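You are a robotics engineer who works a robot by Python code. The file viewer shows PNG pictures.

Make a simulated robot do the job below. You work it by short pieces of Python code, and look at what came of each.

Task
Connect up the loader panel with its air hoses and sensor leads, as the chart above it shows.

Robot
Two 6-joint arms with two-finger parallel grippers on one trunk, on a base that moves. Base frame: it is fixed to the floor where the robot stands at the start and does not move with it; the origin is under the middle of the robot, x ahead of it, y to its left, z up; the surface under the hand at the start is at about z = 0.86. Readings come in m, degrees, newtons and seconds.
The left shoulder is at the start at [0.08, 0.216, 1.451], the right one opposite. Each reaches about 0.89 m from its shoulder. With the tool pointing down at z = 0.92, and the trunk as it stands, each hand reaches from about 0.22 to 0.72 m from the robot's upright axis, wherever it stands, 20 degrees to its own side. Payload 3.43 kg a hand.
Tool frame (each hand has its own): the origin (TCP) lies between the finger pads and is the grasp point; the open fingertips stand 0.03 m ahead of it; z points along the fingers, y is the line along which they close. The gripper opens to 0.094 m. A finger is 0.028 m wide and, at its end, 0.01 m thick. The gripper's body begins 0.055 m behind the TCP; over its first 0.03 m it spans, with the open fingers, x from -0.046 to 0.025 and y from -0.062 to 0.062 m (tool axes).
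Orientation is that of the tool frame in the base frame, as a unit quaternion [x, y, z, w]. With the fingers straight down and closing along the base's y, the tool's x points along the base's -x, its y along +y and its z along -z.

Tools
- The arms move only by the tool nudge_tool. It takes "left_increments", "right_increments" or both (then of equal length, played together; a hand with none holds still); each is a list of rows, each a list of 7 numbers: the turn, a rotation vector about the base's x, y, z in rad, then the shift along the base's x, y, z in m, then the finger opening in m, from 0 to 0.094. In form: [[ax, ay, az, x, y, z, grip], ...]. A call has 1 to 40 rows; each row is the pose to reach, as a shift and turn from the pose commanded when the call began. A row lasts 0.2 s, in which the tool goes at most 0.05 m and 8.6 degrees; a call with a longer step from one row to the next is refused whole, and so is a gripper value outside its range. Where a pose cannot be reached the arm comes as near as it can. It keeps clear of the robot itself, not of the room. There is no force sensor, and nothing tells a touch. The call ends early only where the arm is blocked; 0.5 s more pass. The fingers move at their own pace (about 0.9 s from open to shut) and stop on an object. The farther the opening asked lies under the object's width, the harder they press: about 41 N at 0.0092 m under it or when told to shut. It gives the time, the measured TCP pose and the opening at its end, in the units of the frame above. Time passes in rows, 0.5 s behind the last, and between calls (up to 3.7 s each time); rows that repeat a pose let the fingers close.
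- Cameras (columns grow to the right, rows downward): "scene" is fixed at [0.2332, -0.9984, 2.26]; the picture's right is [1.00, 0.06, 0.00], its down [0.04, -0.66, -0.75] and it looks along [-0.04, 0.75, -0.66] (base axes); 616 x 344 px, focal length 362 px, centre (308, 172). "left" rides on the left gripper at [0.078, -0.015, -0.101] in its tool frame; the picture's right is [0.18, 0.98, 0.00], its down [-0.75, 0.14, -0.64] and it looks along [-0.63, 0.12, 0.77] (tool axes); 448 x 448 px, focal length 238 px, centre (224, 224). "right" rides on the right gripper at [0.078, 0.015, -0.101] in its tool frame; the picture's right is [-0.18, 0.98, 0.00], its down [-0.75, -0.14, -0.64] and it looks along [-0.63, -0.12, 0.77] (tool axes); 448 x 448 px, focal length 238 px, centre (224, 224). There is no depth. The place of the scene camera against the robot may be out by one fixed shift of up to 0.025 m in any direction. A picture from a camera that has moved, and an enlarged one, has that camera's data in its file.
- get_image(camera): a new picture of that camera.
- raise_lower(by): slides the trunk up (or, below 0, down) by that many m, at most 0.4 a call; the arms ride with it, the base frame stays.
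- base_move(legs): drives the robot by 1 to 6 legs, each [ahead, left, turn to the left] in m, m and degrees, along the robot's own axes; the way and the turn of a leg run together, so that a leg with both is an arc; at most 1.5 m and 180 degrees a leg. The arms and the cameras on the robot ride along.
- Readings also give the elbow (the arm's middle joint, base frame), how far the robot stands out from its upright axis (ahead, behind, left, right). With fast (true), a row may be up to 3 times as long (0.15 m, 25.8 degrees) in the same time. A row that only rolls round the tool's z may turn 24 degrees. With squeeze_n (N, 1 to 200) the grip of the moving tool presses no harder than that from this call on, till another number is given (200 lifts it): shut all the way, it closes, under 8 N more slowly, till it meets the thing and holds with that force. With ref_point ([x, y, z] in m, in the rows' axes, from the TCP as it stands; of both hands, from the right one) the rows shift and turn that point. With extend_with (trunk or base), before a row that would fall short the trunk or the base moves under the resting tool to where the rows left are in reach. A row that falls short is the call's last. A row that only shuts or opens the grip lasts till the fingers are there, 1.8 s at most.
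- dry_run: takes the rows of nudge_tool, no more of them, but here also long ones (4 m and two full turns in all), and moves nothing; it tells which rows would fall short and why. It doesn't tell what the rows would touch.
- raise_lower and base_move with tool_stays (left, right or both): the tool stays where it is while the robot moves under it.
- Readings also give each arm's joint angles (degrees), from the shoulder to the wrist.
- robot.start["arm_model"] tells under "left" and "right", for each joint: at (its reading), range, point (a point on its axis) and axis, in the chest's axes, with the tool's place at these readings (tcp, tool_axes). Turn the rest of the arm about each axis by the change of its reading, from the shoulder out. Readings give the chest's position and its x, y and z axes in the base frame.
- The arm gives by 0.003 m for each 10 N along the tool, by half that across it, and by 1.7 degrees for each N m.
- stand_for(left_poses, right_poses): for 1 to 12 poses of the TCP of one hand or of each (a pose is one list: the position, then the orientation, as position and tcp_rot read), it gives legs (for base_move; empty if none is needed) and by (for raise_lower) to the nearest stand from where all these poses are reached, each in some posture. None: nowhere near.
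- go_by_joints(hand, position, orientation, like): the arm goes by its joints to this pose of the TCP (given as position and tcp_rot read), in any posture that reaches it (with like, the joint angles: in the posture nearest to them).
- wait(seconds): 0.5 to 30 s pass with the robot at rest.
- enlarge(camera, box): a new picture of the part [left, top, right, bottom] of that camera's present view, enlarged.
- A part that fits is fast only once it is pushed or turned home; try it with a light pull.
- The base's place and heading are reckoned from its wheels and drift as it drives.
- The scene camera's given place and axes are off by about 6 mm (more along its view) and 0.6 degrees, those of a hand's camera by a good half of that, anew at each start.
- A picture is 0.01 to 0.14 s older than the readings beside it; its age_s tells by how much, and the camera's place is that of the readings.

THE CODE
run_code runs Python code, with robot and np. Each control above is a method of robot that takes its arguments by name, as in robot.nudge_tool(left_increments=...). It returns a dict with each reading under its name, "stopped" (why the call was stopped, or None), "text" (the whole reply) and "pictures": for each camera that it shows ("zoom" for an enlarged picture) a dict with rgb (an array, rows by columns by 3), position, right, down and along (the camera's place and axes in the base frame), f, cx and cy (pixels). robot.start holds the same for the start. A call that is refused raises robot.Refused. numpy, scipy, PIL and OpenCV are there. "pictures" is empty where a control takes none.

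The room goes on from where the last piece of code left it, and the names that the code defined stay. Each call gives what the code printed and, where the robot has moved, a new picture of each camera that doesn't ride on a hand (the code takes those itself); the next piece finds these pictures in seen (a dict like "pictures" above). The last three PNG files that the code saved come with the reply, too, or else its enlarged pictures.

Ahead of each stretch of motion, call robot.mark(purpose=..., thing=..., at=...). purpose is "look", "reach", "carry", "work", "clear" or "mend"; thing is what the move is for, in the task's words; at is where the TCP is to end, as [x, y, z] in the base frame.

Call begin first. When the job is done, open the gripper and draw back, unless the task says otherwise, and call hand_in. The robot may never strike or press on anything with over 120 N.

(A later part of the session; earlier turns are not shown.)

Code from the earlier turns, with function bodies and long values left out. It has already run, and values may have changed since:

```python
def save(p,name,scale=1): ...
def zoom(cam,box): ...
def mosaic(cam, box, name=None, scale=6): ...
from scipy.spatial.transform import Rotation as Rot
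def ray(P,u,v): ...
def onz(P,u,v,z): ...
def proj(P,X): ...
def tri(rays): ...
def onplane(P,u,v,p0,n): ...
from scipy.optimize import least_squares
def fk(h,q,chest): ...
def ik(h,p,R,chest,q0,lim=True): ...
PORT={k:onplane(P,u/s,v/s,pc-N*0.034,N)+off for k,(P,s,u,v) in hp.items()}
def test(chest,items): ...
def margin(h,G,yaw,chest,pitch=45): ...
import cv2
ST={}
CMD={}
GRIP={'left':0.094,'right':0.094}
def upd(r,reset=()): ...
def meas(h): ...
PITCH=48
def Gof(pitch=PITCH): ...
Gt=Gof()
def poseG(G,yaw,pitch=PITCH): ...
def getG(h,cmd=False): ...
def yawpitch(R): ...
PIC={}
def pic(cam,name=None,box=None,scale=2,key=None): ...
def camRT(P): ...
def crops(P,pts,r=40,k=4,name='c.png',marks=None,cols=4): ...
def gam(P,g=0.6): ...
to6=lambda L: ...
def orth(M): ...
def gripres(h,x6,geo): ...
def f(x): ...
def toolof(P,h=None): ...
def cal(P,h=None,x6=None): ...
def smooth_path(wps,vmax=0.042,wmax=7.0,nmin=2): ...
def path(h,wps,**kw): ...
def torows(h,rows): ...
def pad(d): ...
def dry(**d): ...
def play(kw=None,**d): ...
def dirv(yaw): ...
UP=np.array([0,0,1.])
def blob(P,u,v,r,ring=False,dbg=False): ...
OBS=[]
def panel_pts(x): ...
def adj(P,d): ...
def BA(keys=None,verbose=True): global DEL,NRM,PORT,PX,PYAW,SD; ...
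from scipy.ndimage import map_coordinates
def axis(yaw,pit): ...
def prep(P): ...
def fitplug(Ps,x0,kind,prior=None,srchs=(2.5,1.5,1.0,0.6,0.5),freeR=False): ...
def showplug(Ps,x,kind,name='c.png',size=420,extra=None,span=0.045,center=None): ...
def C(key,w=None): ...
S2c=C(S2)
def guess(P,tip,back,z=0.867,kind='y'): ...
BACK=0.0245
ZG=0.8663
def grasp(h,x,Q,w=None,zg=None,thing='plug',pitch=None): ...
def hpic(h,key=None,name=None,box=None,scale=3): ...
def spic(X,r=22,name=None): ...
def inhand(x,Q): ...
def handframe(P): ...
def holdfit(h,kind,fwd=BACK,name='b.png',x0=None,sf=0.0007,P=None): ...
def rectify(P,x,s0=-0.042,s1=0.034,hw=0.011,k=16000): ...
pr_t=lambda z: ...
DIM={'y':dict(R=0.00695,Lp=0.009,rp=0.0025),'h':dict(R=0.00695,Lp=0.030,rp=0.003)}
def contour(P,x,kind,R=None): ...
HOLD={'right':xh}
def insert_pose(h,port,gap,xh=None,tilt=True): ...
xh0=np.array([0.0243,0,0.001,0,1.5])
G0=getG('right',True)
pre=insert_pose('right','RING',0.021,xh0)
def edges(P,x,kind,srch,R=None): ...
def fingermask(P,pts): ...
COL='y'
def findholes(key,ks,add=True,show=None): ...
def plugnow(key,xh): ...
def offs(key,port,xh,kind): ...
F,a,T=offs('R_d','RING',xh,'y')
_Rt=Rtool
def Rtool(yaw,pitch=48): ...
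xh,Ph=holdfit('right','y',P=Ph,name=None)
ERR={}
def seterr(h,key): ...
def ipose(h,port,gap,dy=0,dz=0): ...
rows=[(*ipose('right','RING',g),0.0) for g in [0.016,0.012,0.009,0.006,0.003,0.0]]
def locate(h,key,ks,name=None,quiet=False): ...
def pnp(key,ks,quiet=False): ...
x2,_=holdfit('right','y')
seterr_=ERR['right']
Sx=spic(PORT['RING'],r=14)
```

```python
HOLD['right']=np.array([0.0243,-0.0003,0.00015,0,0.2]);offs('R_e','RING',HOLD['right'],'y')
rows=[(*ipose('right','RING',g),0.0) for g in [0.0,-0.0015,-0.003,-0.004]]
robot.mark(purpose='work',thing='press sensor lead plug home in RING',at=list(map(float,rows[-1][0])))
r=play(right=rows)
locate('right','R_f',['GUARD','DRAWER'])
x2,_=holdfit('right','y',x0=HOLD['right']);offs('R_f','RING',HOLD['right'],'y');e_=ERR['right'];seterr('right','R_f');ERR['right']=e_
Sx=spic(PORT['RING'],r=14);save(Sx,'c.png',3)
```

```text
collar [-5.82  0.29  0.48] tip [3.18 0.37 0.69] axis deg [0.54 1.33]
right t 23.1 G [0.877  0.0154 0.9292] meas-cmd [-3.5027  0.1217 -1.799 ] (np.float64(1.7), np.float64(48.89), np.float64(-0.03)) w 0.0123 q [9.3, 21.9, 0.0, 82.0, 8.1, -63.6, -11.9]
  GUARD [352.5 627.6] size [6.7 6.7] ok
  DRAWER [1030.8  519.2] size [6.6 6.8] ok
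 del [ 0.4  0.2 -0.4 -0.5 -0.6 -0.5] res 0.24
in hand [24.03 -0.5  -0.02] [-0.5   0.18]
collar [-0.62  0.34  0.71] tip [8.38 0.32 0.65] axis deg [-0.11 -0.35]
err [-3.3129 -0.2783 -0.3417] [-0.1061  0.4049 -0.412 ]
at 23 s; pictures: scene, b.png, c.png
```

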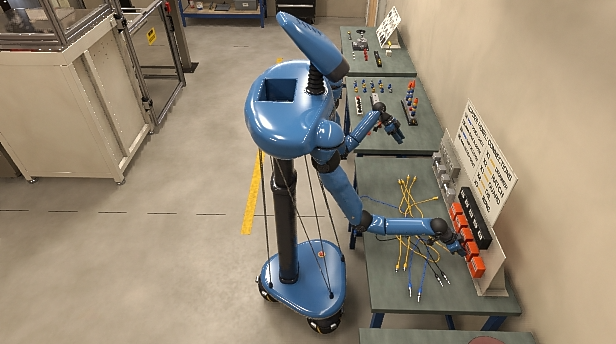

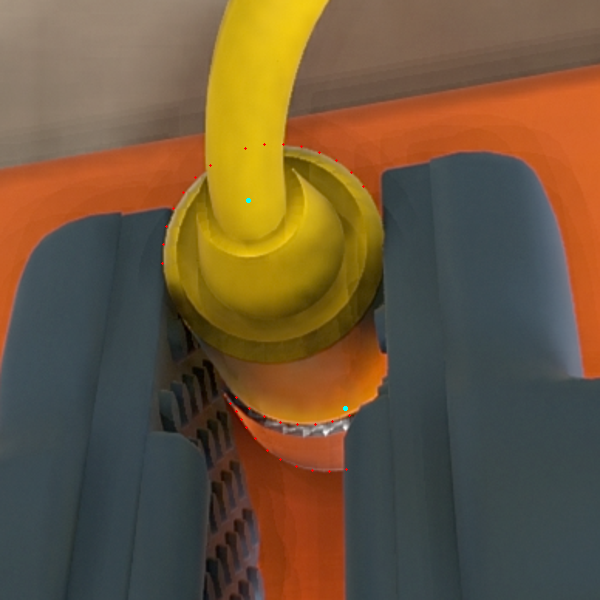

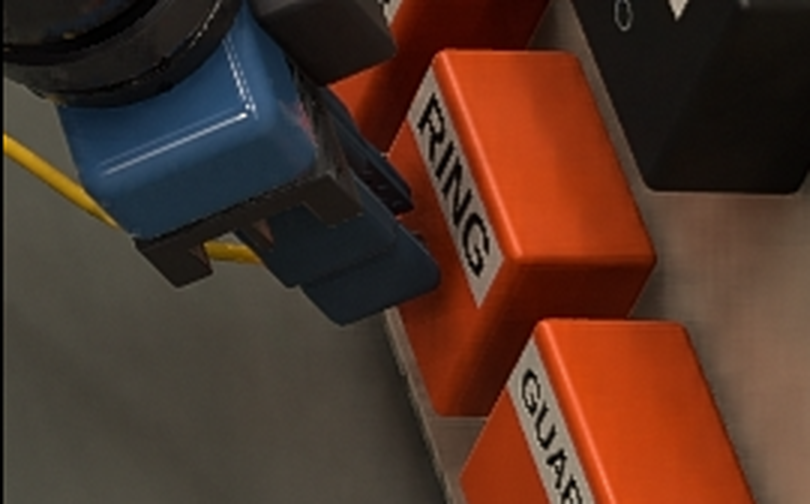

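```python
rows=[(*ipose('right','RING',g),0.0) for g in [-0.0065]]
r=play(right=rows)
locate('right','R_g',['GUARD','DRAWER'])
x2,_=holdfit('right','y',x0=HOLD['right'],name=None);offs('R_g','RING',HOLD['right'],'y');e_=ERR['right'];seterr('right','R_g');ERR['right']=e_
```

```text
right t 23.8 G [0.877  0.0154 0.9292] meas-cmd [-6.0015  0.0418 -1.799 ] (np.float64(1.7), np.float64(48.89), np.float64(-0.03)) w 0.0123 q [9.2, 22.2, 0.0, 81.6, 8.1, -63.5, -11.9]
  GUARD [352.5 627.5] size [6.7 6.7] ok
  DRAWER [1030.8  519.1] size [6.6 6.8] ok
 del [ 0.4  0.3 -0.4 -0.5 -0.6 -0.5] res 0.22
in hand [24.09 -0.49 -0.04] [-0.47  0.19]
collar [-0.61  0.33  0.71] tip [8.39 0.32 0.65] axis deg [-0.1  -0.44]
err [-5.8025 -0.3707 -0.2925] [-0.1052  0.5006 -0.4005]
at 24 s; pictures: scene, 311_zoom.png, 312_zoom.png, 313_zoom.png
```

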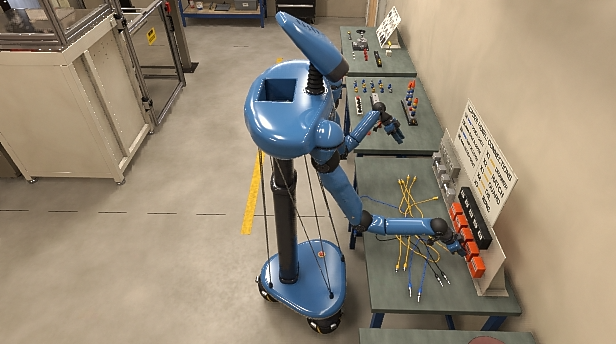

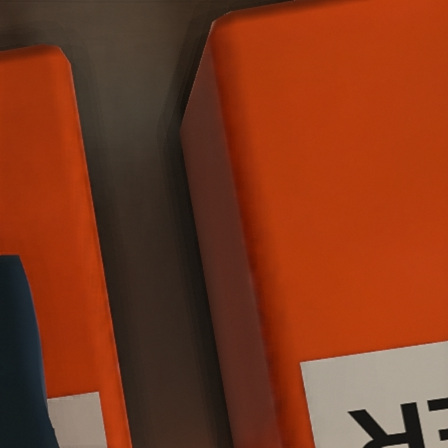

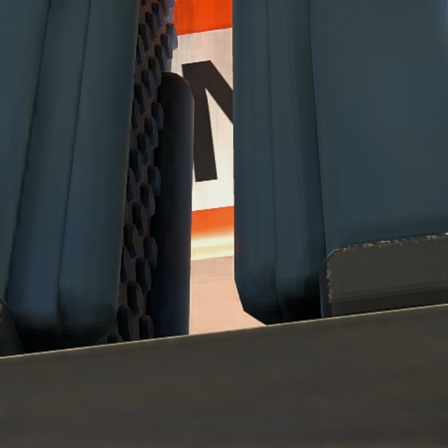

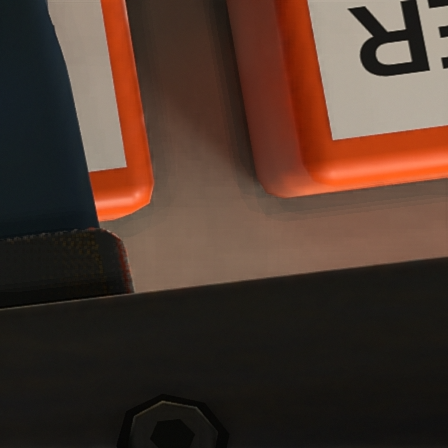

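```python
rows=[(*ipose('right','RING',g),0.0) for g in [-0.001,0.003]]
robot.mark(purpose='work',thing='light pull on sensor lead plug in RING',at=list(map(float,rows[-1][0])))
r=play(right=rows)
locate('right','R_h',['GUARD','DRAWER'])
x2,_=holdfit('right','y',x0=HOLD['right'],name=None);offs('R_h','RING',HOLD['right'],'y');e_=ERR['right'];seterr('right','R_h');ERR['right']=e_
T1=C(mosaic('scene',[352,150,490,310],'a.png',scale=6))
```

```text
right t 24.6 G [0.8771 0.0154 0.9288] meas-cmd [ 3.576   0.4051 -2.1549] (np.float64(2.07), np.float64(48.02), np.float64(-0.06)) w 0.0123 q [9.4, 21.1, 0.0, 83.2, 8.4, -62.9, -12.2]
  GUARD [352.4 627.5] size [6.7 6.7] ok
  DRAWER [1030.8  519.7] size [6.6 6.8] ok
 del [ 0.1 -0.1 -0.7  0.  -1.3  0.3] res 0.14
in hand [24.   -0.49 -0.03] [-0.43  0.19]
collar [-0.66  0.28  0.64] tip [8.34 0.28 0.71] axis deg [0.01 0.42]
err [ 3.6518 -0.169  -0.7278] [-0.0837 -0.3587 -0.2867]
at 25 s; pictures: scene, a.png
```

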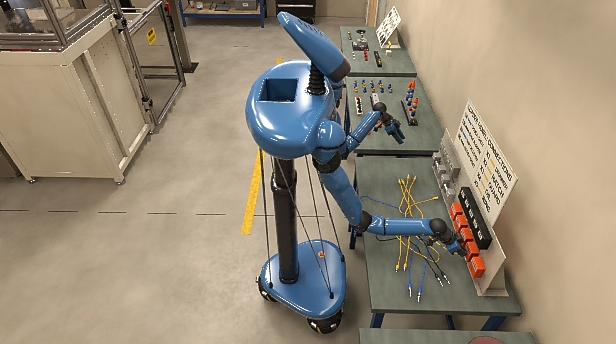

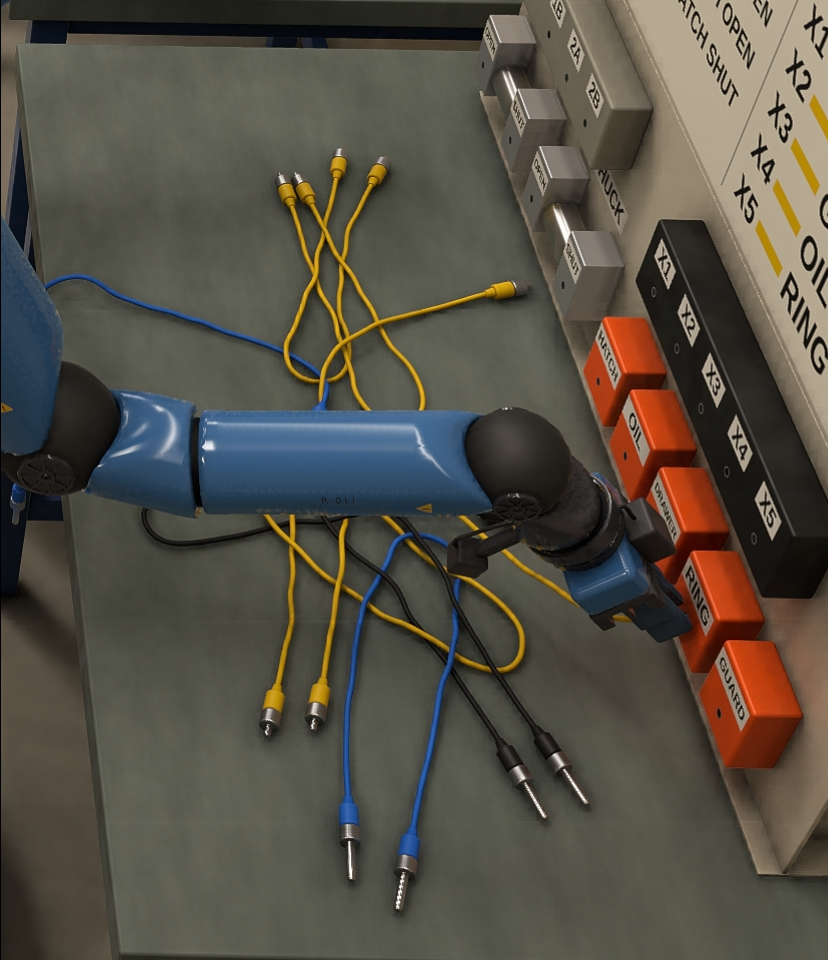

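```python
T2=C(mosaic('scene',[335,180,440,260],None,scale=6));save(gam(T2,0.8),'a.png',2)
print(onz(T1,320,408,.867),onz(T1,47,286,.865),onz(T1,520,289,.867))
for x_ in(0.43,0.44,0.45): print(onplane(T1,17,495,[x_,0.4,0],np.array([1,0.03,0])))
A=hpic('left','L_d','b.png',scale=2)
```

```text
[0.6782 0.2682 0.867 ] [0.4514 0.4033 0.865 ] [0.8807 0.4238 0.867 ]
[0.4334 0.2864 0.7093]
[0.4417 0.3426 0.6408]
[0.45   0.3987 0.5724]
at 25 s; pictures: a.png, b.png
```

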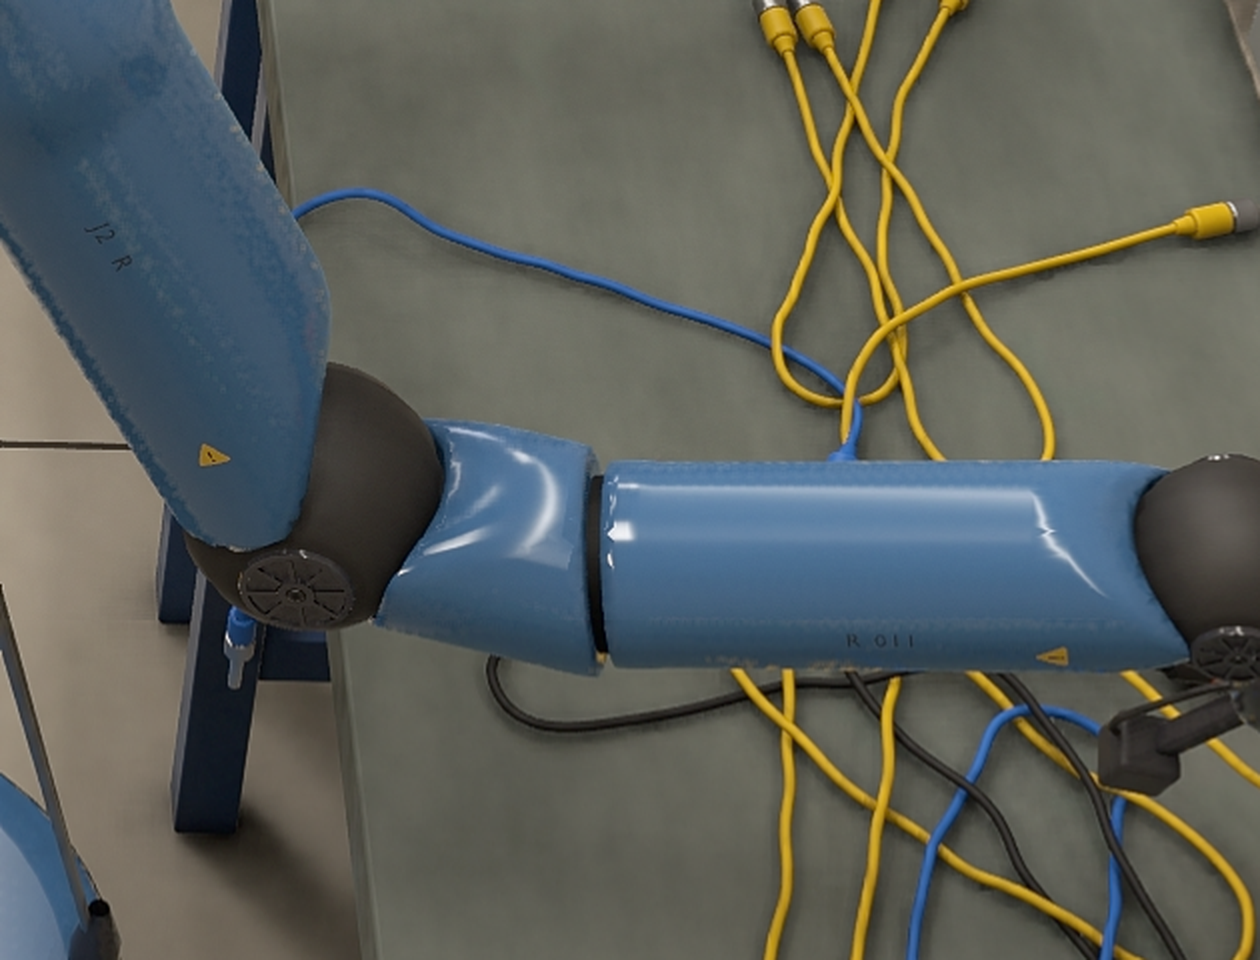

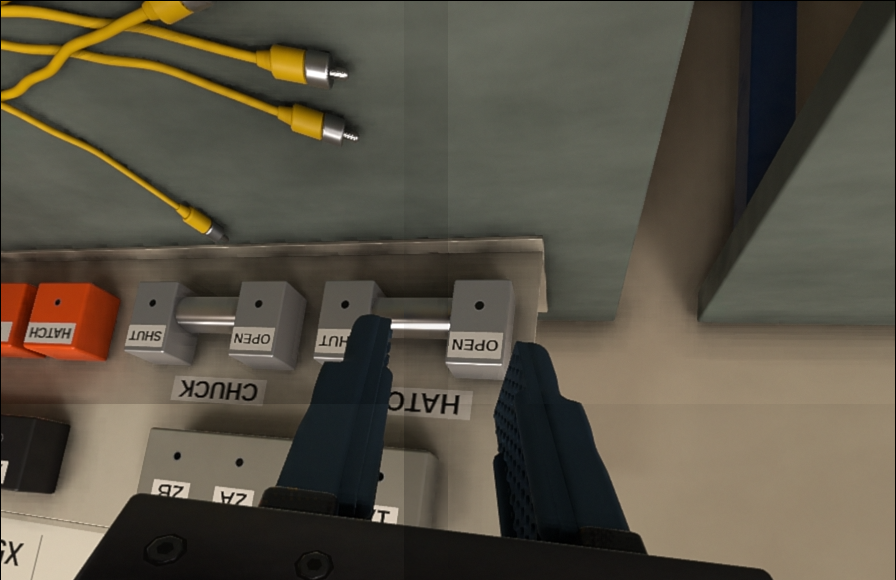

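```python
def release_rows(h,port,gap=0.0005,w=0.032):
    p0=ipose(h,port,gap)
    return [(*p0,0.0),(*p0,w)]
def leave(h,port,wps,w=0.032,gap=0.0005,**kw):
    rows=release_rows(h,port,gap,w);p,R=rows[-1][:2]
    W=[(p,R,w),(p-NRM*0.022+UP*0.028,R,w)]+[(a[0],a[1],a[2] if len(a)>2 else w) for a in wps]
    return rows+smooth_path(W,**kw)
rows=leave('right','RING',[poseG([0.78,-0.02,1.01],0),poseG([0.62,-0.10,1.03],0)])
robot.mark(purpose='clear',thing='sensor lead plug in RING',at=list(map(float,rows[-1][0])))
r=play(right=rows)
T1=C(mosaic('scene',[352,160,490,280],None,scale=6));save(gam(T1,0.8),'a.png',1.5)
T2=C(mosaic('scene',[392,205,440,250],None,scale=6));save(gam(T2,0.8),'b.png',4)
```

```text
right t 27.6 G [ 0.6205 -0.0992  1.0297] meas-cmd [ 0.5451  0.8461 -0.2716] (np.float64(0.07), np.float64(48.06), np.float64(-0.15)) w 0.0324 q [40.4, -1.8, 0.0, 132.9, 25.8, -96.1, -29.5]
at 28 s; pictures: scene, a.png, b.png
```

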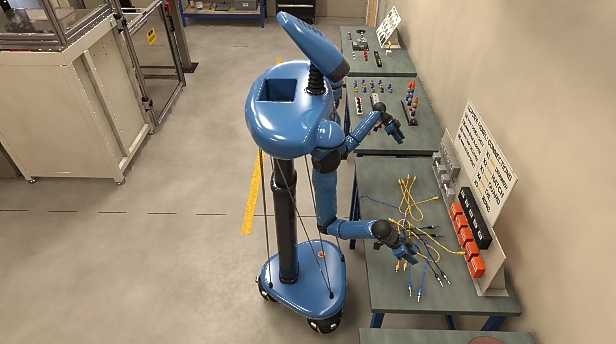

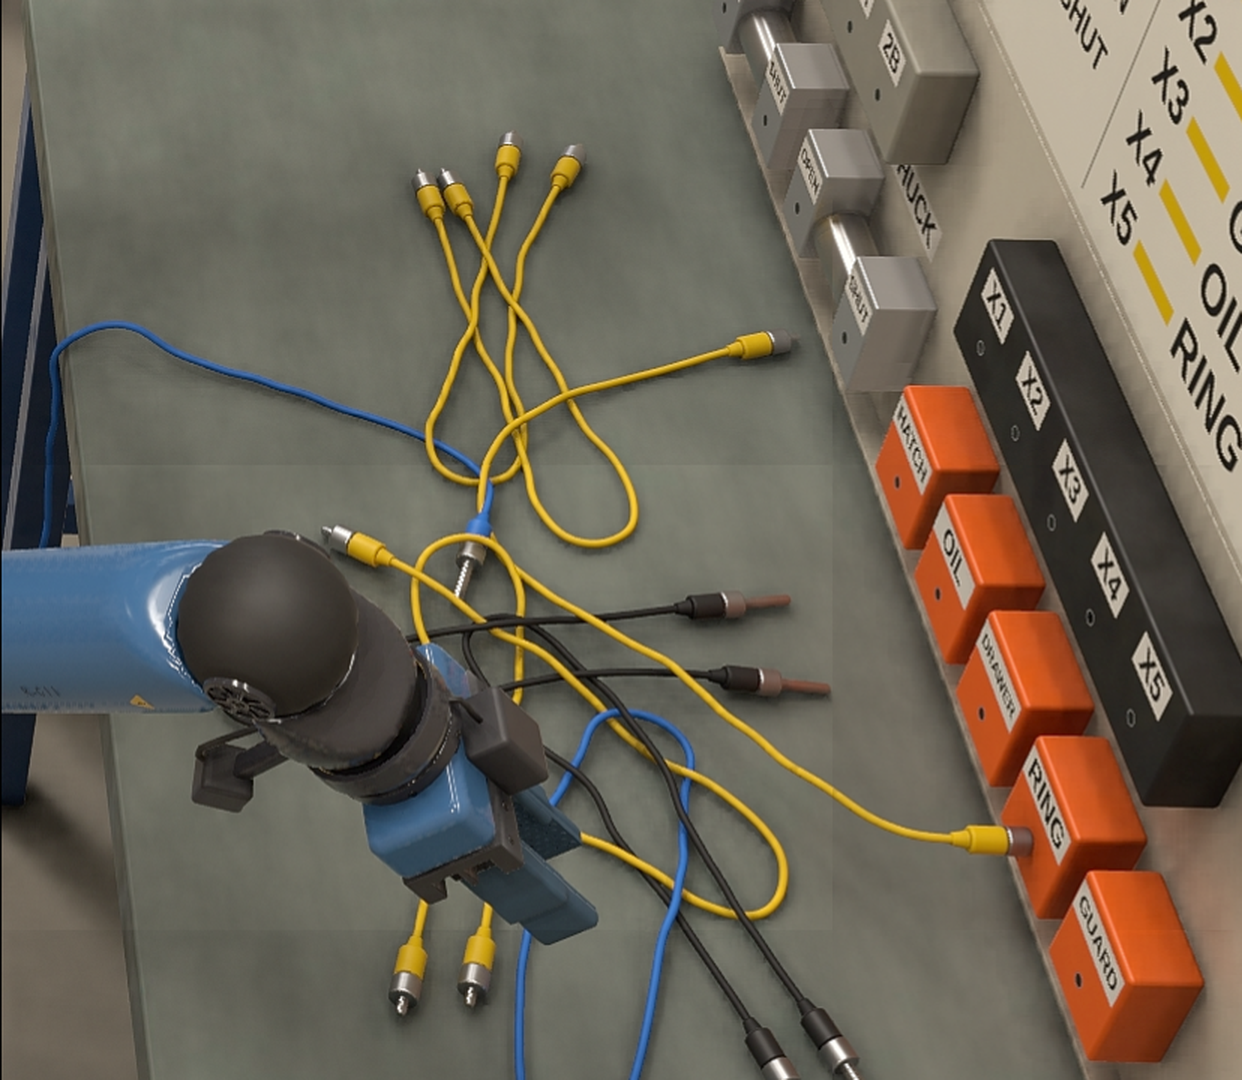

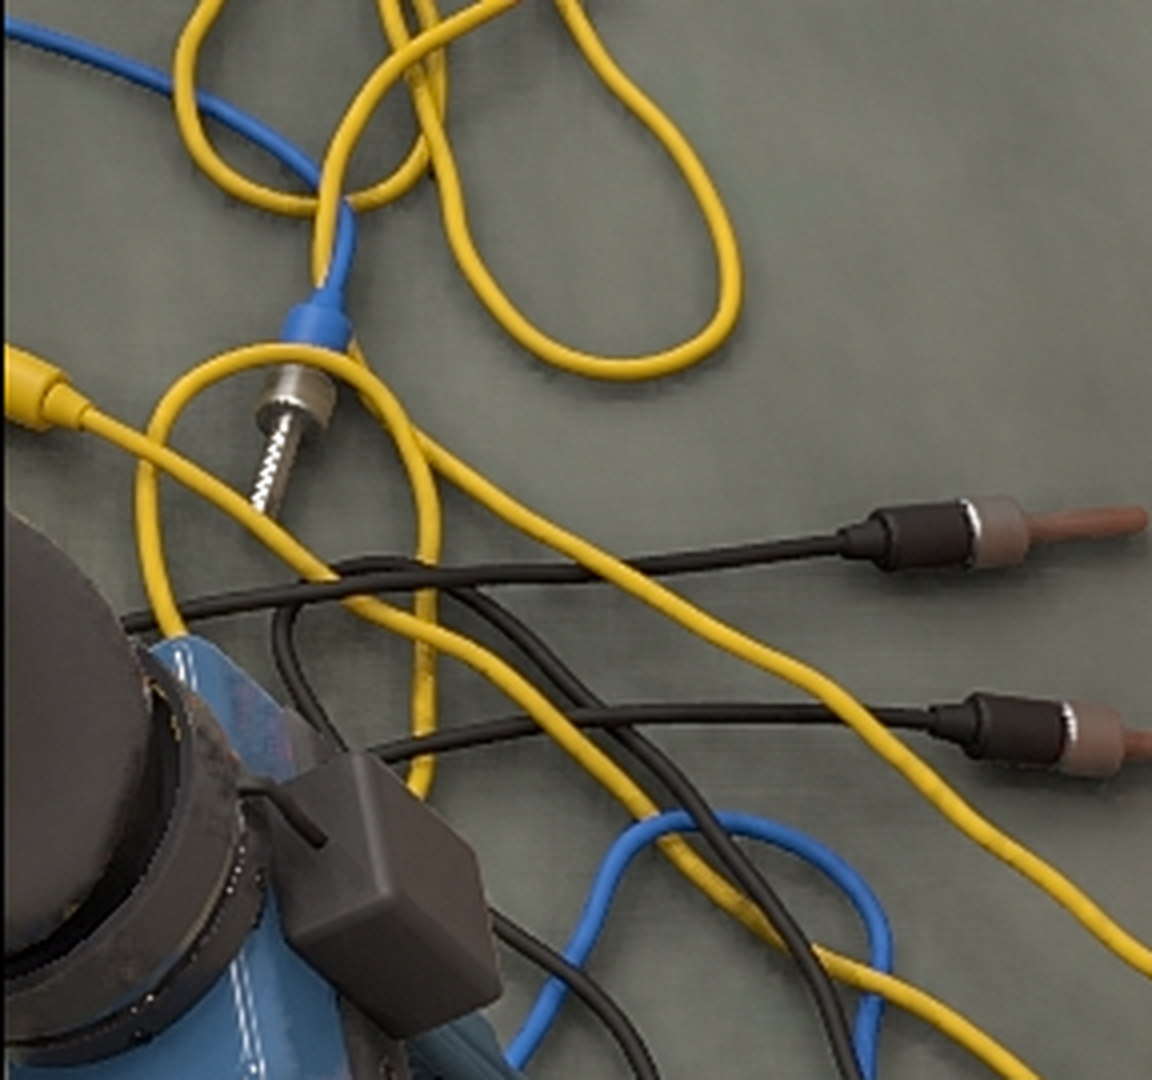

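```python
for uv in [(62,348),(85,331),(115,325),(150,337),(175,353),(200,362),(300,395),(430,432),(482,470),(482,512)]:
    print(uv,onz(T1,uv[0]/1.5,uv[1]/1.5,0.8625))
print('edge',onz(T1,68/1.5,345/1.5,0.86),onz(S2c,33,165,.86),onz(S2c,490,108,.86),onz(S2c,130,105,.86))
def poseT(T,yaw,pitch=90):
    R=Rtool(yaw,pitch);return np.array(T,float)-R@np.array([0,0,0.0295]),R
Tg=onz(T1,150/1.5,337/1.5,0.8625)
rows=path('left',[(*poseT([Tg[0],Tg[1],0.915],-35),0.036)])
dry(left=rows)
robot.mark(purpose='mend',thing='blue air hose hanging over the edge',at=list(map(float,poseT([Tg[0],Tg[1],0.86],-35)[0])))
r=play(left=rows)
A=hpic('left','L_e','a.png',scale=2)
```

```text
(62, 348) [0.4462 0.3978 0.8625]
(85, 331) [0.4609 0.4132 0.8625]
(115, 325) [0.4795 0.4195 0.8625]
(150, 337) [0.5002 0.4104 0.8625]
(175, 353) [0.5144 0.3977 0.8625]
(200, 362) [0.5289 0.391  0.8625]
(300, 395) [0.5865 0.3671 0.8625]
(430, 432) [0.6602 0.3415 0.8625]
(482, 470) [0.6866 0.3129 0.8625]
(482, 512) [0.6819 0.28   0.8625]
edge [0.4503 0.403  0.86  ] [0.4393 0.6618 0.86  ] [0.9141 0.7811 0.86  ] [0.5432 0.7633 0.86  ]
11 left hand would fall short: row 9, 10, 11 (row 9: joint 5 at its end (1 is at the shoulder); short by 0.018 m and 3.0 degrees; the last pose is in reach with the trunk moved by 0.05 m; with extend_with the robot looks for a place from which the rows are in reach)
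t: 29.8
left_position: [0.5256, 0.4575, 0.962]
left_tcp_rot: [0.281, 0.958, -0.01, 0.064]
left_width: 0.0358
left_joint angles: [-11.5, -11.0, 0.0, 133.2, 1.9, -115.1, -20.5]
left_elbow: [0.2197, 0.5258, 1.0282]
left hand out of reach, approached as far as the arm can: row 9 (row 9: joint 5 at its end (1 is at the shoulder); short by 0.019 m and 3.0 degrees)
right_position: [0.6113, -0.0991, 1.0546]
right_tcp_rot: [-0.001, 0.934, -0.001, 0.357]
right_width: 0.0324
right_joint angles: [40.3, -1.7, 0.0, 132.9, 25.6, -96.1, -29.4]
right_elbow: [0.2727, 0.073, 1.0257]
left joints allow a turn about the tool's z of: [150.0, -190.0]
trunk travel left (down, up): [-0.723, 0.117]
robot x, y, heading: [0.1743, 0.3055, 0.2]
stands out: [0.468, 0.376, 0.345, 0.455]
chest position: [0.1727, 0.3041, 1.3904]
chest axes: [[1.0, 0.0016, -0.0001], [-0.0016, 1.0, -0.0001], [0.0001, 0.0001, 1.0]]
left t 29.8 G [0.5205 0.4613 0.9358] meas-cmd [28.1993 45.3141 16.4745] (np.float64(-32.63), np.float64(82.64), np.float64(0.96)) w 0.0358 q [-11.5, -11.0, 0.0, 133.2, 1.9, -115.1, -20.5]
at 30 s; pictures: scene, a.png
```

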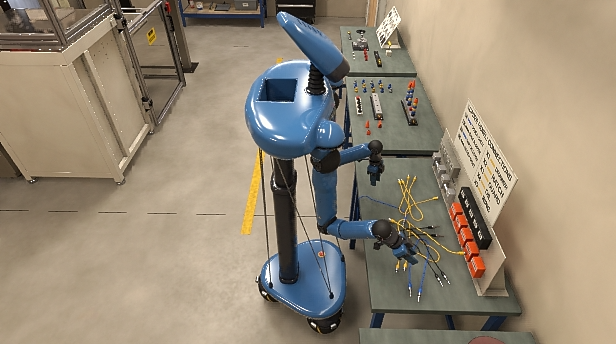

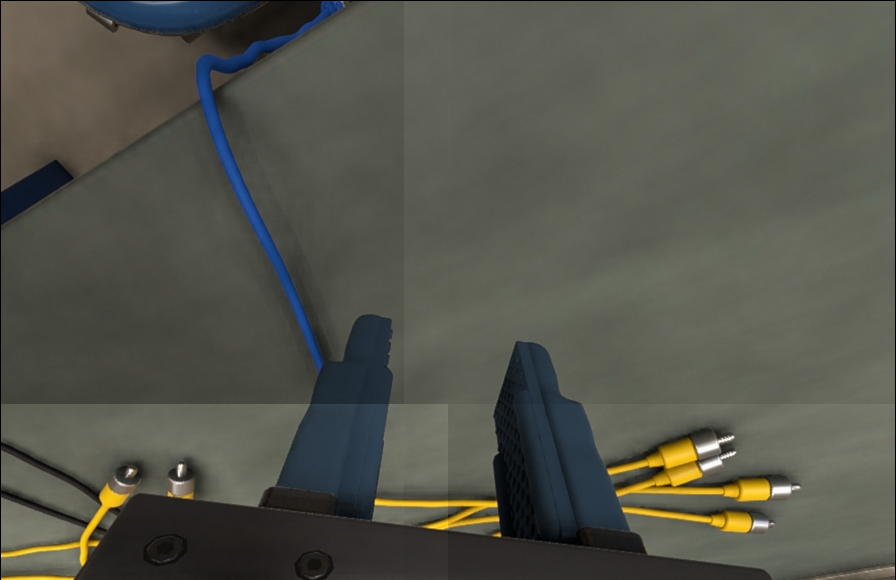

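```python
CMD['left']=meas('left');GRIP['left']=0.036
def check(**d):
    d,n=pad(d);ok=True
    if n>40:
        d={h:v[1::2]+[v[-1]] for h,v in d.items()};d,n=pad(d)
    t=robot.dry_run(**{h+'_increments':torows(h,v[:40]) for h,v in d.items()})['text']
    if 'every row is in reach' not in t: raise RuntimeError(t)
def go(kw=None,**d):
    check(**d);return play(kw,**d)
def bluemask(P):
    c=P['rgb'].astype(float);return (c[...,2]>1.9*c[...,0]+10)&(c[...,2]>1.45*c[...,1])
T3=C(mosaic('scene',[352,185,412,222],None,scale=6));A=C('L_e')
m=bluemask(A);ms=bluemask(T3)
from scipy.ndimage import distance_transform_edt
sm=cv2.GaussianBlur(ms.astype(np.float32),(0,0),2)
HP=[]
for v in range(100,361,20):
    us=np.where(m[v,180:330])[0]+180
    if len(us)==0: continue
    u=np.median(us)+.5;zs=np.arange(0.855,0.90,0.0005);X=np.array([onz(A,u,v+.5,z) for z in zs]);q=proj(T3,X)
    sc=map_coordinates(sm,[q[:,1]-.5,q[:,0]-.5],order=1);HP.append(X[sc.argmax()]);print(v,u,X[sc.argmax()],sc.max().round(2))
save(T3,'a.png',2)
```

```text
100 207.5 [0.4505 0.4045 0.8615] 0.71
120 213.0 [0.4552 0.4049 0.867 ] 0.71
140 220.0 [0.4603 0.405  0.871 ] 0.72
160 228.0 [0.4655 0.4049 0.874 ] 0.7
180 236.5 [0.4711 0.4046 0.8765] 0.7
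200 246.0 [0.4771 0.4042 0.878 ] 0.79
220 256.0 [0.4837 0.4033 0.8785] 0.7
240 266.5 [0.4912 0.4017 0.8775] 0.72
260 276.5 [0.5    0.3983 0.8735] 0.71
280 286.0 [0.5097 0.3945 0.8695] 0.72
300 294.5 [0.5195 0.391  0.867 ] 0.73
320 303.0 [0.5298 0.3878 0.8655] 0.72
340 311.0 [0.5408 0.3842 0.864 ] 0.72
360 318.5 [0.5522 0.3807 0.8635] 0.72
at 30 s; pictures: a.png
```

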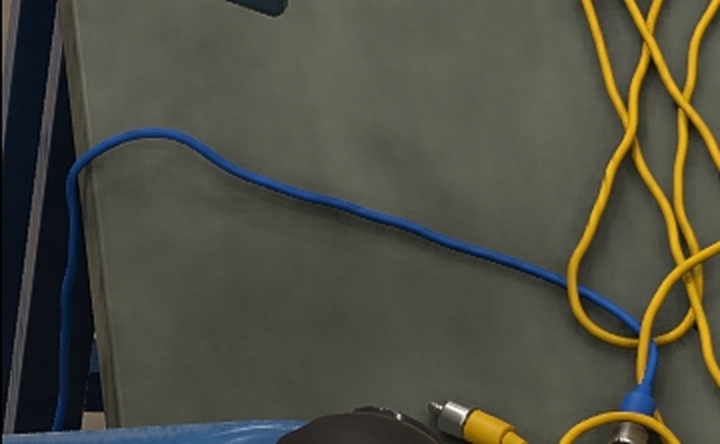

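```python
Tg=np.array([0.488,0.4025,0.870])
tp=poseT(Tg,-12,64)
rows=path('left',[(*poseT(Tg+[0.003,0.004,0.035],-14,66),0.036),(*tp,0.036)],vmax=0.03)
rows.append((*tp,0.0))
r=go(left=rows)
A=hpic('left',None,'a.png',scale=2)
```

```text
left t 32.5 G [0.4783 0.4047 0.8692] meas-cmd [ 0.6515  0.0351 -0.4212] (np.float64(-11.95), np.float64(64.17), np.float64(-0.21)) w 0.0033 q [-35.0, -30.5, 0.0, 131.2, -9.8, -76.8, 23.2]
at 33 s; pictures: scene, a.png
```

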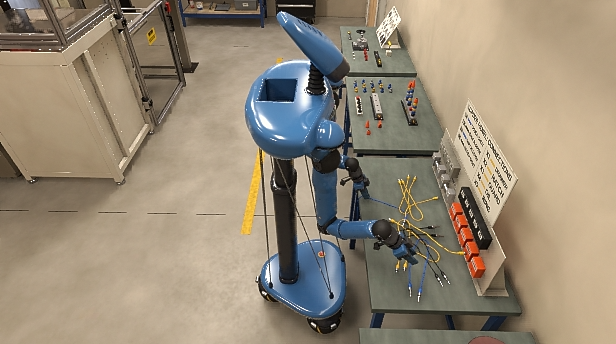

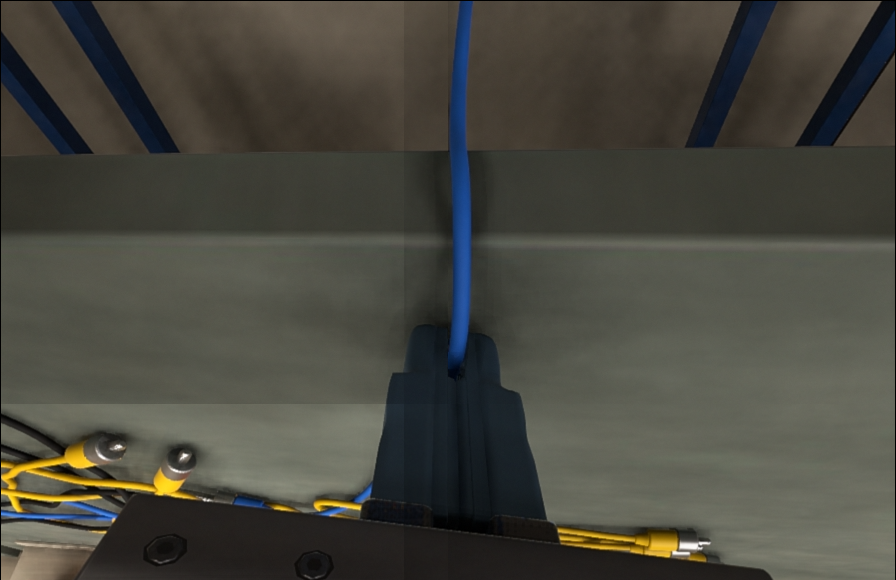

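```python
rows=path('left',[poseT([0.52,0.415,0.97],-8,58),poseT([0.58,0.46,1.09],10,48),poseT([0.64,0.56,1.21],35,38)],vmax=0.03)
r=go(left=rows)
T1=C(mosaic('scene',[352,110,490,260],None,scale=6));save(gam(T1,0.8),'a.png',1.3)
```

```text
Traceback (most recent call last):
  File "code32", line 3, in <module>
    r=go(left=rows)
  File "code30", line 10, in go
    check(**d);return play(kw,**d)
    ~~~~~^^^^^
  File "code30", line 8, in check
    if 'every row is in reach' not in t: raise RuntimeError(t)
                                         ^^^^^^^^^^^^^^^^^^^^^
RuntimeError: left hand would fall short: row 5, 6, 7, 8, 9, 10, 11, 12, 13, 14, 15 (row 5: joint 3 at its end (1 is at the shoulder); short by 0.007 m and 1.0 degrees; the last pose is in reach with the trunk moved by 0.1 m; with extend_with the robot looks for a place from which the rows are in reach)
at 33 s; pictures: scene
```

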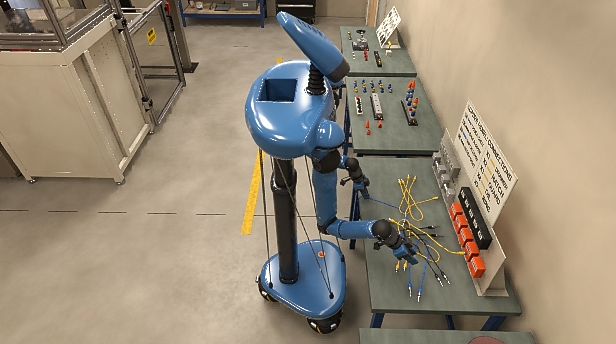

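```python
def sim(h,rows,every=1):
    q=np.array(ST[h+'_joint angles'],float);ch=np.array(ST['chest position']);out=[]
    for i,(p,R,g) in enumerate(rows):
        q,e=ik(h,p,R,ch,q)
        if i%every==0 or e>1e-3 or i==len(rows)-1: print(i,np.round(q),round(e,3),'elbow',fk(h,q,ch)[2][3].round(2))
rows=path('left',[poseT([0.56,0.415,0.96],-8,58),poseT([0.66,0.46,1.08],5,42),poseT([0.73,0.60,1.21],30,25)],vmax=0.03)
sim('left',rows,2)
check(left=rows)
```

```text
0 [-34. -30.   0. 132. -10. -78.  22.] 0.0 elbow [0.13 0.6  1.06]
2 [-29. -25.   0. 137. -10. -84.  18.] 0.0 elbow [0.15 0.58 1.05]
4 [-25. -19.   0. 140. -10. -89.  15.] 0.0 elbow [0.18 0.55 1.04]
6 [-22. -13.   0. 142. -13. -91.  15.] 0.0 elbow [0.21 0.54 1.03]
8 [-19.  -7.   0. 143. -16. -92.  15.] 0.0 elbow [0.25 0.52 1.03]
10 [-16.  -0.   0. 143. -22. -94.  16.] 0.0 elbow [0.29 0.51 1.03]
12 [-13.   5.   0. 142. -27. -94.  16.] 0.0 elbow [0.32 0.5  1.03]
14 [ -8.  10.   0. 141. -30. -93.  15.] 0.0 elbow [0.35 0.51 1.04]
16 [ -5.  13.   0. 140. -31. -92.  15.] 0.0 elbow [0.37 0.51 1.04]
at 33 s; pictures: scene
```

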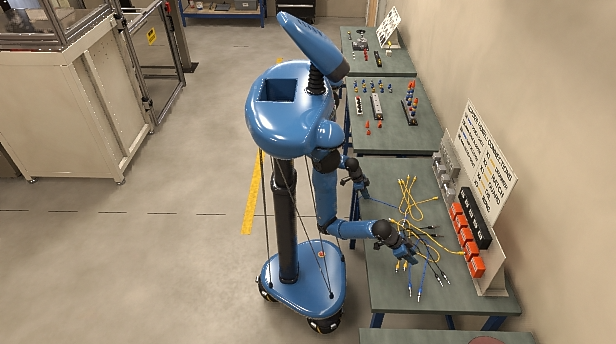

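```python
r=play(left=rows)
T1=C(mosaic('scene',[352,110,490,260],None,scale=6));save(gam(T1,0.8),'a.png',1.3)
```

```text
left t 36.9 G [0.7238 0.5993 1.2022] meas-cmd [ 0.7304  3.2877 -0.9256] (np.float64(29.8), np.float64(25.18), np.float64(0.02)) w 0.0033 q [-4.3, 12.8, 0.0, 139.7, -30.4, -91.9, 15.0]
at 38 s; pictures: scene, a.png
```

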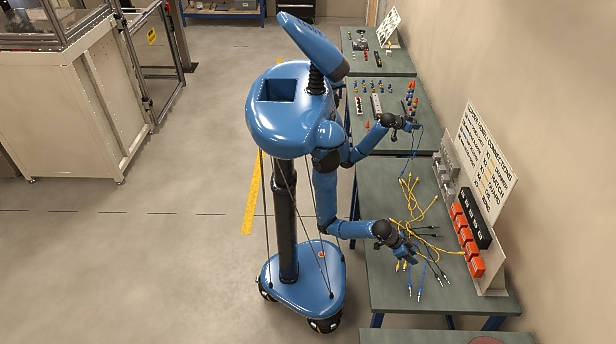

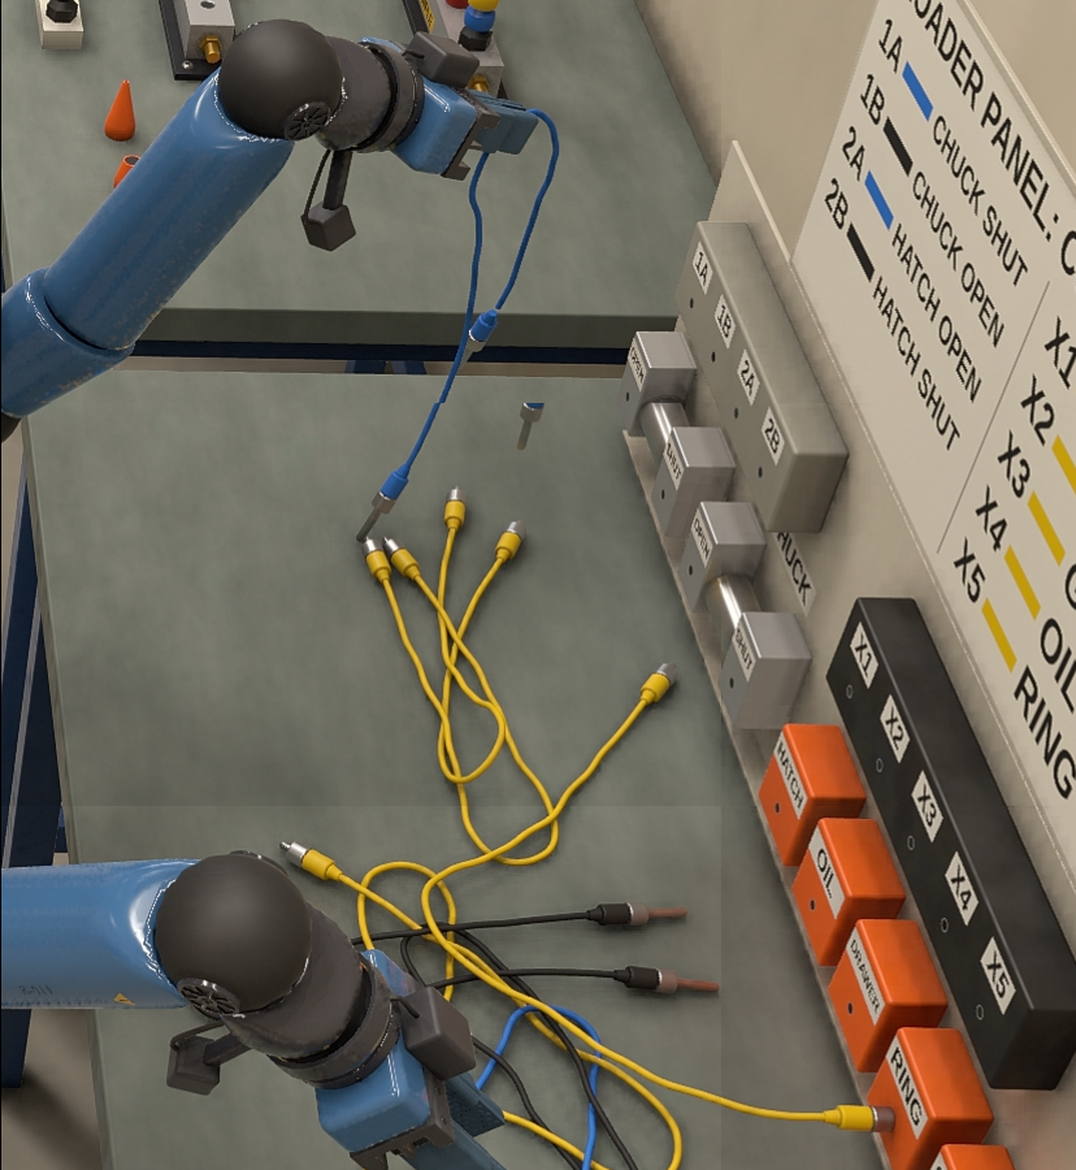

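```python
rows=path('left',[poseT([0.69,0.67,1.24],0,22),poseT([0.65,0.705,1.22],-20,24),poseT([0.605,0.625,1.10],-28,36),poseT([0.555,0.52,0.96],-28,52),poseT([0.52,0.44,0.876],-28,62)],vmax=0.025,wmax=5)
sim('left',rows,3);check(left=rows)
T1=C(mosaic('scene',[385,125,445,190],None,scale=6));save(gam(T1,0.8),'a.png',1.3)
```

```text
0 [ -2.  12.   0. 142. -27. -92.  13.] 0.0 elbow [0.37 0.52 1.04]
3 [ 17.  12.   0. 147.   4. -92.  -1.] 0.002 elbow [0.36 0.55 1.04]
4 [ 24.  12.   0. 147.  14. -93.  -5.] 0.003 elbow [0.36 0.57 1.04]
6 [ 36.  13.   0. 145.  35. -95. -13.] 0.0 elbow [0.35 0.59 1.05]
9 [  51.   16.    0.  137.   59. -101.  -25.] 0.0 elbow [0.34 0.63 1.05]
12 [  52.   11.    0.  137.   62. -107.  -33.] 0.0 elbow [0.32 0.6  1.04]
15 [  48.    1.    0.  139.   56. -107.  -40.] 0.0 elbow [0.28 0.55 1.03]
18 [  41.   -9.    0.  141.   47. -104.  -46.] 0.0 elbow [0.24 0.51 1.03]
21 [ 31. -19.   0. 141.  36. -95. -47.] 0.0 elbow [0.18 0.48 1.04]
24 [ 17. -26.   0. 138.  25. -85. -41.] 0.0 elbow [0.13 0.48 1.05]
27 [ -2. -30.   0. 133.  13. -76. -26.] 0.0 elbow [0.11 0.53 1.06]
29 [ -9. -30.   0. 131.   9. -75. -19.] 0.0 elbow [0.11 0.54 1.06]
Traceback (most recent call last):
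  File "code35", line 3, in <module>
    sim('left',rows,3);check(left=rows)
                       ~~~~~^^^^^^^^^^^
  File "code30", line 8, in check
    if 'every row is in reach' not in t: raise RuntimeError(t)
                                         ^^^^^^^^^^^^^^^^^^^^^
RuntimeError: left hand would fall short: row 5, 22, 23, 24, 25, 26, 27, 28, 29, 30 (row 5: joint 3 at its end (1 is at the shoulder); short by 0.015 m and 5.0 degrees; another posture of the arm reaches the last pose; with extend_with the robot looks for a place from which the rows are in reach)
at 42 s; pictures: scene
```

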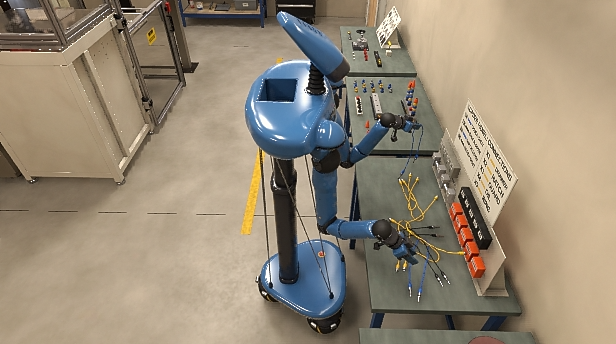

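```python
rows=path('left',[poseT([0.715,0.68,1.235],-3,27),poseT([0.66,0.71,1.215],-22,27),poseT([0.615,0.63,1.10],-28,38),poseT([0.565,0.525,0.96],-24,56),poseT([0.525,0.44,0.876],-22,68)],vmax=0.025,wmax=5)
sim('left',rows,3);check(left=rows)
r=play(left=rows)
T1=C(mosaic('scene',[352,140,460,230],None,scale=6));save(gam(T1,0.8),'a.png',1.5)
```

```text
0 [ -2.  13.   0. 141. -27. -92.  13.] 0.0 elbow [0.37 0.52 1.05]
3 [ 17.  15.   0. 144.   3. -95.  -2.] 0.0 elbow [0.38 0.56 1.05]
6 [ 33.  19.   0. 139.  31. -99. -12.] 0.0 elbow [0.38 0.6  1.06]
9 [  48.   20.    0.  133.   56. -104.  -25.] 0.0 elbow [0.36 0.64 1.06]
12 [  51.   14.    0.  134.   61. -109.  -33.] 0.0 elbow [0.33 0.62 1.05]
15 [  46.    4.    0.  137.   54. -109.  -39.] 0.0 elbow [0.29 0.56 1.03]
18 [  39.   -7.    0.  140.   43. -105.  -43.] 0.0 elbow [0.25 0.52 1.03]
21 [ 27. -16.   0. 140.  30. -97. -41.] 0.0 elbow [0.19 0.49 1.03]
24 [ 11. -23.   0. 138.  18. -88. -31.] 0.0 elbow [0.15 0.5  1.04]
27 [ -7. -25.   0. 133.   6. -84. -15.] 0.0 elbow [0.13 0.53 1.05]
29 [-14. -25.   0. 130.   3. -83.  -8.] 0.0 elbow [0.14 0.55 1.05]
left t 52.4 G [0.5149 0.4452 0.8758] meas-cmd [-0.2739  1.2027 -0.5539] (np.float64(-21.96), np.float64(68.27), np.float64(-0.01)) w 0.0033 q [-13.5, -24.8, 0.0, 130.0, 3.2, -83.7, -8.3]
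at 52 s; pictures: scene, a.png
```

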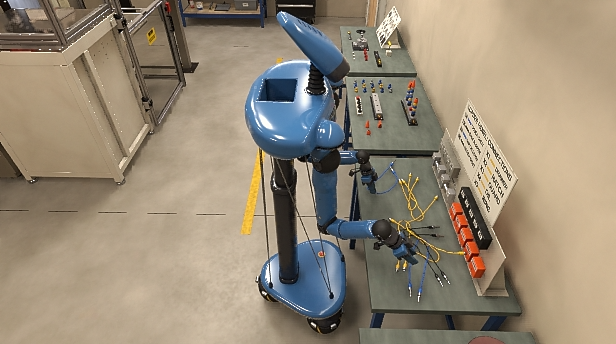

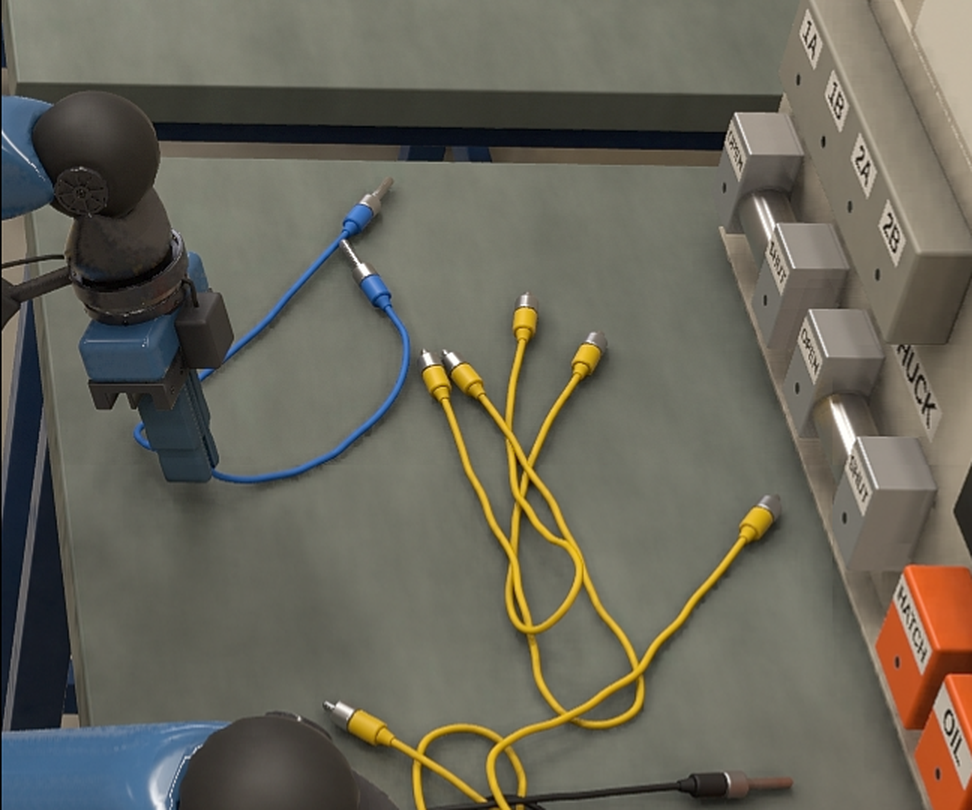

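```python
ZP=0.8668
def pr_tab(z): return np.array([(z[2]-ZP)/0.0005,(z[4]-0.3)/1.0])
def scenefit(P,tip,back,kind,col,k=1.0):
    global COL;COL=col
    x0=guess(P,np.array(tip)/k,np.array(back)/k,ZP,kind);x=fitplug([P],x0,kind,prior=pr_tab,srchs=(2.5,2,1.5,1));print('scene fit',x0,x);return x
def pregrasp(x,up=0.05,back=0.015):
    G=np.array(x[:3])-dirv(x[3])*(BACK+back);G[2]=ZG+up;return poseG(G,x[3])
def target(x): 
    G=np.array(x[:3])-dirv(x[3])*BACK;G[2]=ZG;return list(map(float,poseG(G,x[3])[0]))
xs=scenefit(T1,(391,179),(351,227),'h','b',1.5)
p,R=CMD['left'];pg=pregrasp(xs)
rows=[(p,R,0.036)]+smooth_path([(p,R,0.036),(p+[0.005,0.005,0.05],R,0.036),(*poseG([0.58,0.58,0.95],20,55),0.036),(*pg,0.036)])
check(left=rows)
robot.mark(purpose='reach',thing='blue air hose plug',at=target(xs))
r=play(left=rows)
NK=[0]
def newkey(h): NK[0]+=1;return h[0].upper()+'%03d'%NK[0]
def refine(h,xs,kind,col,holes=(),usescene=False,prior=None,name='b.png',full='a.png'):
    global COL;COL=col
    key=newkey(h);P=hpic(h,key)
    if holes: pnp(key,holes)
    Q=C(key)
    if full: save(gam(P,0.8),full,2/3)
    Ps=[Q]+([spic(xs[:3],r=12)] if usescene else [])
    x=fitplug(Ps,xs[:5],kind,prior=prior or pr_tab,srchs=(4,3,2,1.5,1,0.6));print(key,'fit',x,'moved',((x[:3]-xs[:3])*1000).round(1))
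    showplug(Ps,x,kind,name,span=0.04);return x,Q
x,Q=refine('left',xs,'h','b')
```

```text
scene fit [ 0.669   0.7143  0.8668 57.8908  0.    ] [ 0.6691  0.7139  0.8668 57.6305 -0.0766  0.0069]
left t 56.7 G [0.6489 0.6825 0.9188] meas-cmd [0.9739 1.9682 2.4854] (np.float64(57.56), np.float64(48.31), np.float64(-0.04)) w 0.0362 q [6.9, -4.5, 0.0, 113.8, -31.3, -81.2, 47.6]
L001 fit [ 0.6726  0.7172  0.8667 57.7106  0.2157  0.0069] moved [ 3.4  3.3 -0.1]
at 57 s; pictures: scene, a.png, b.png
```

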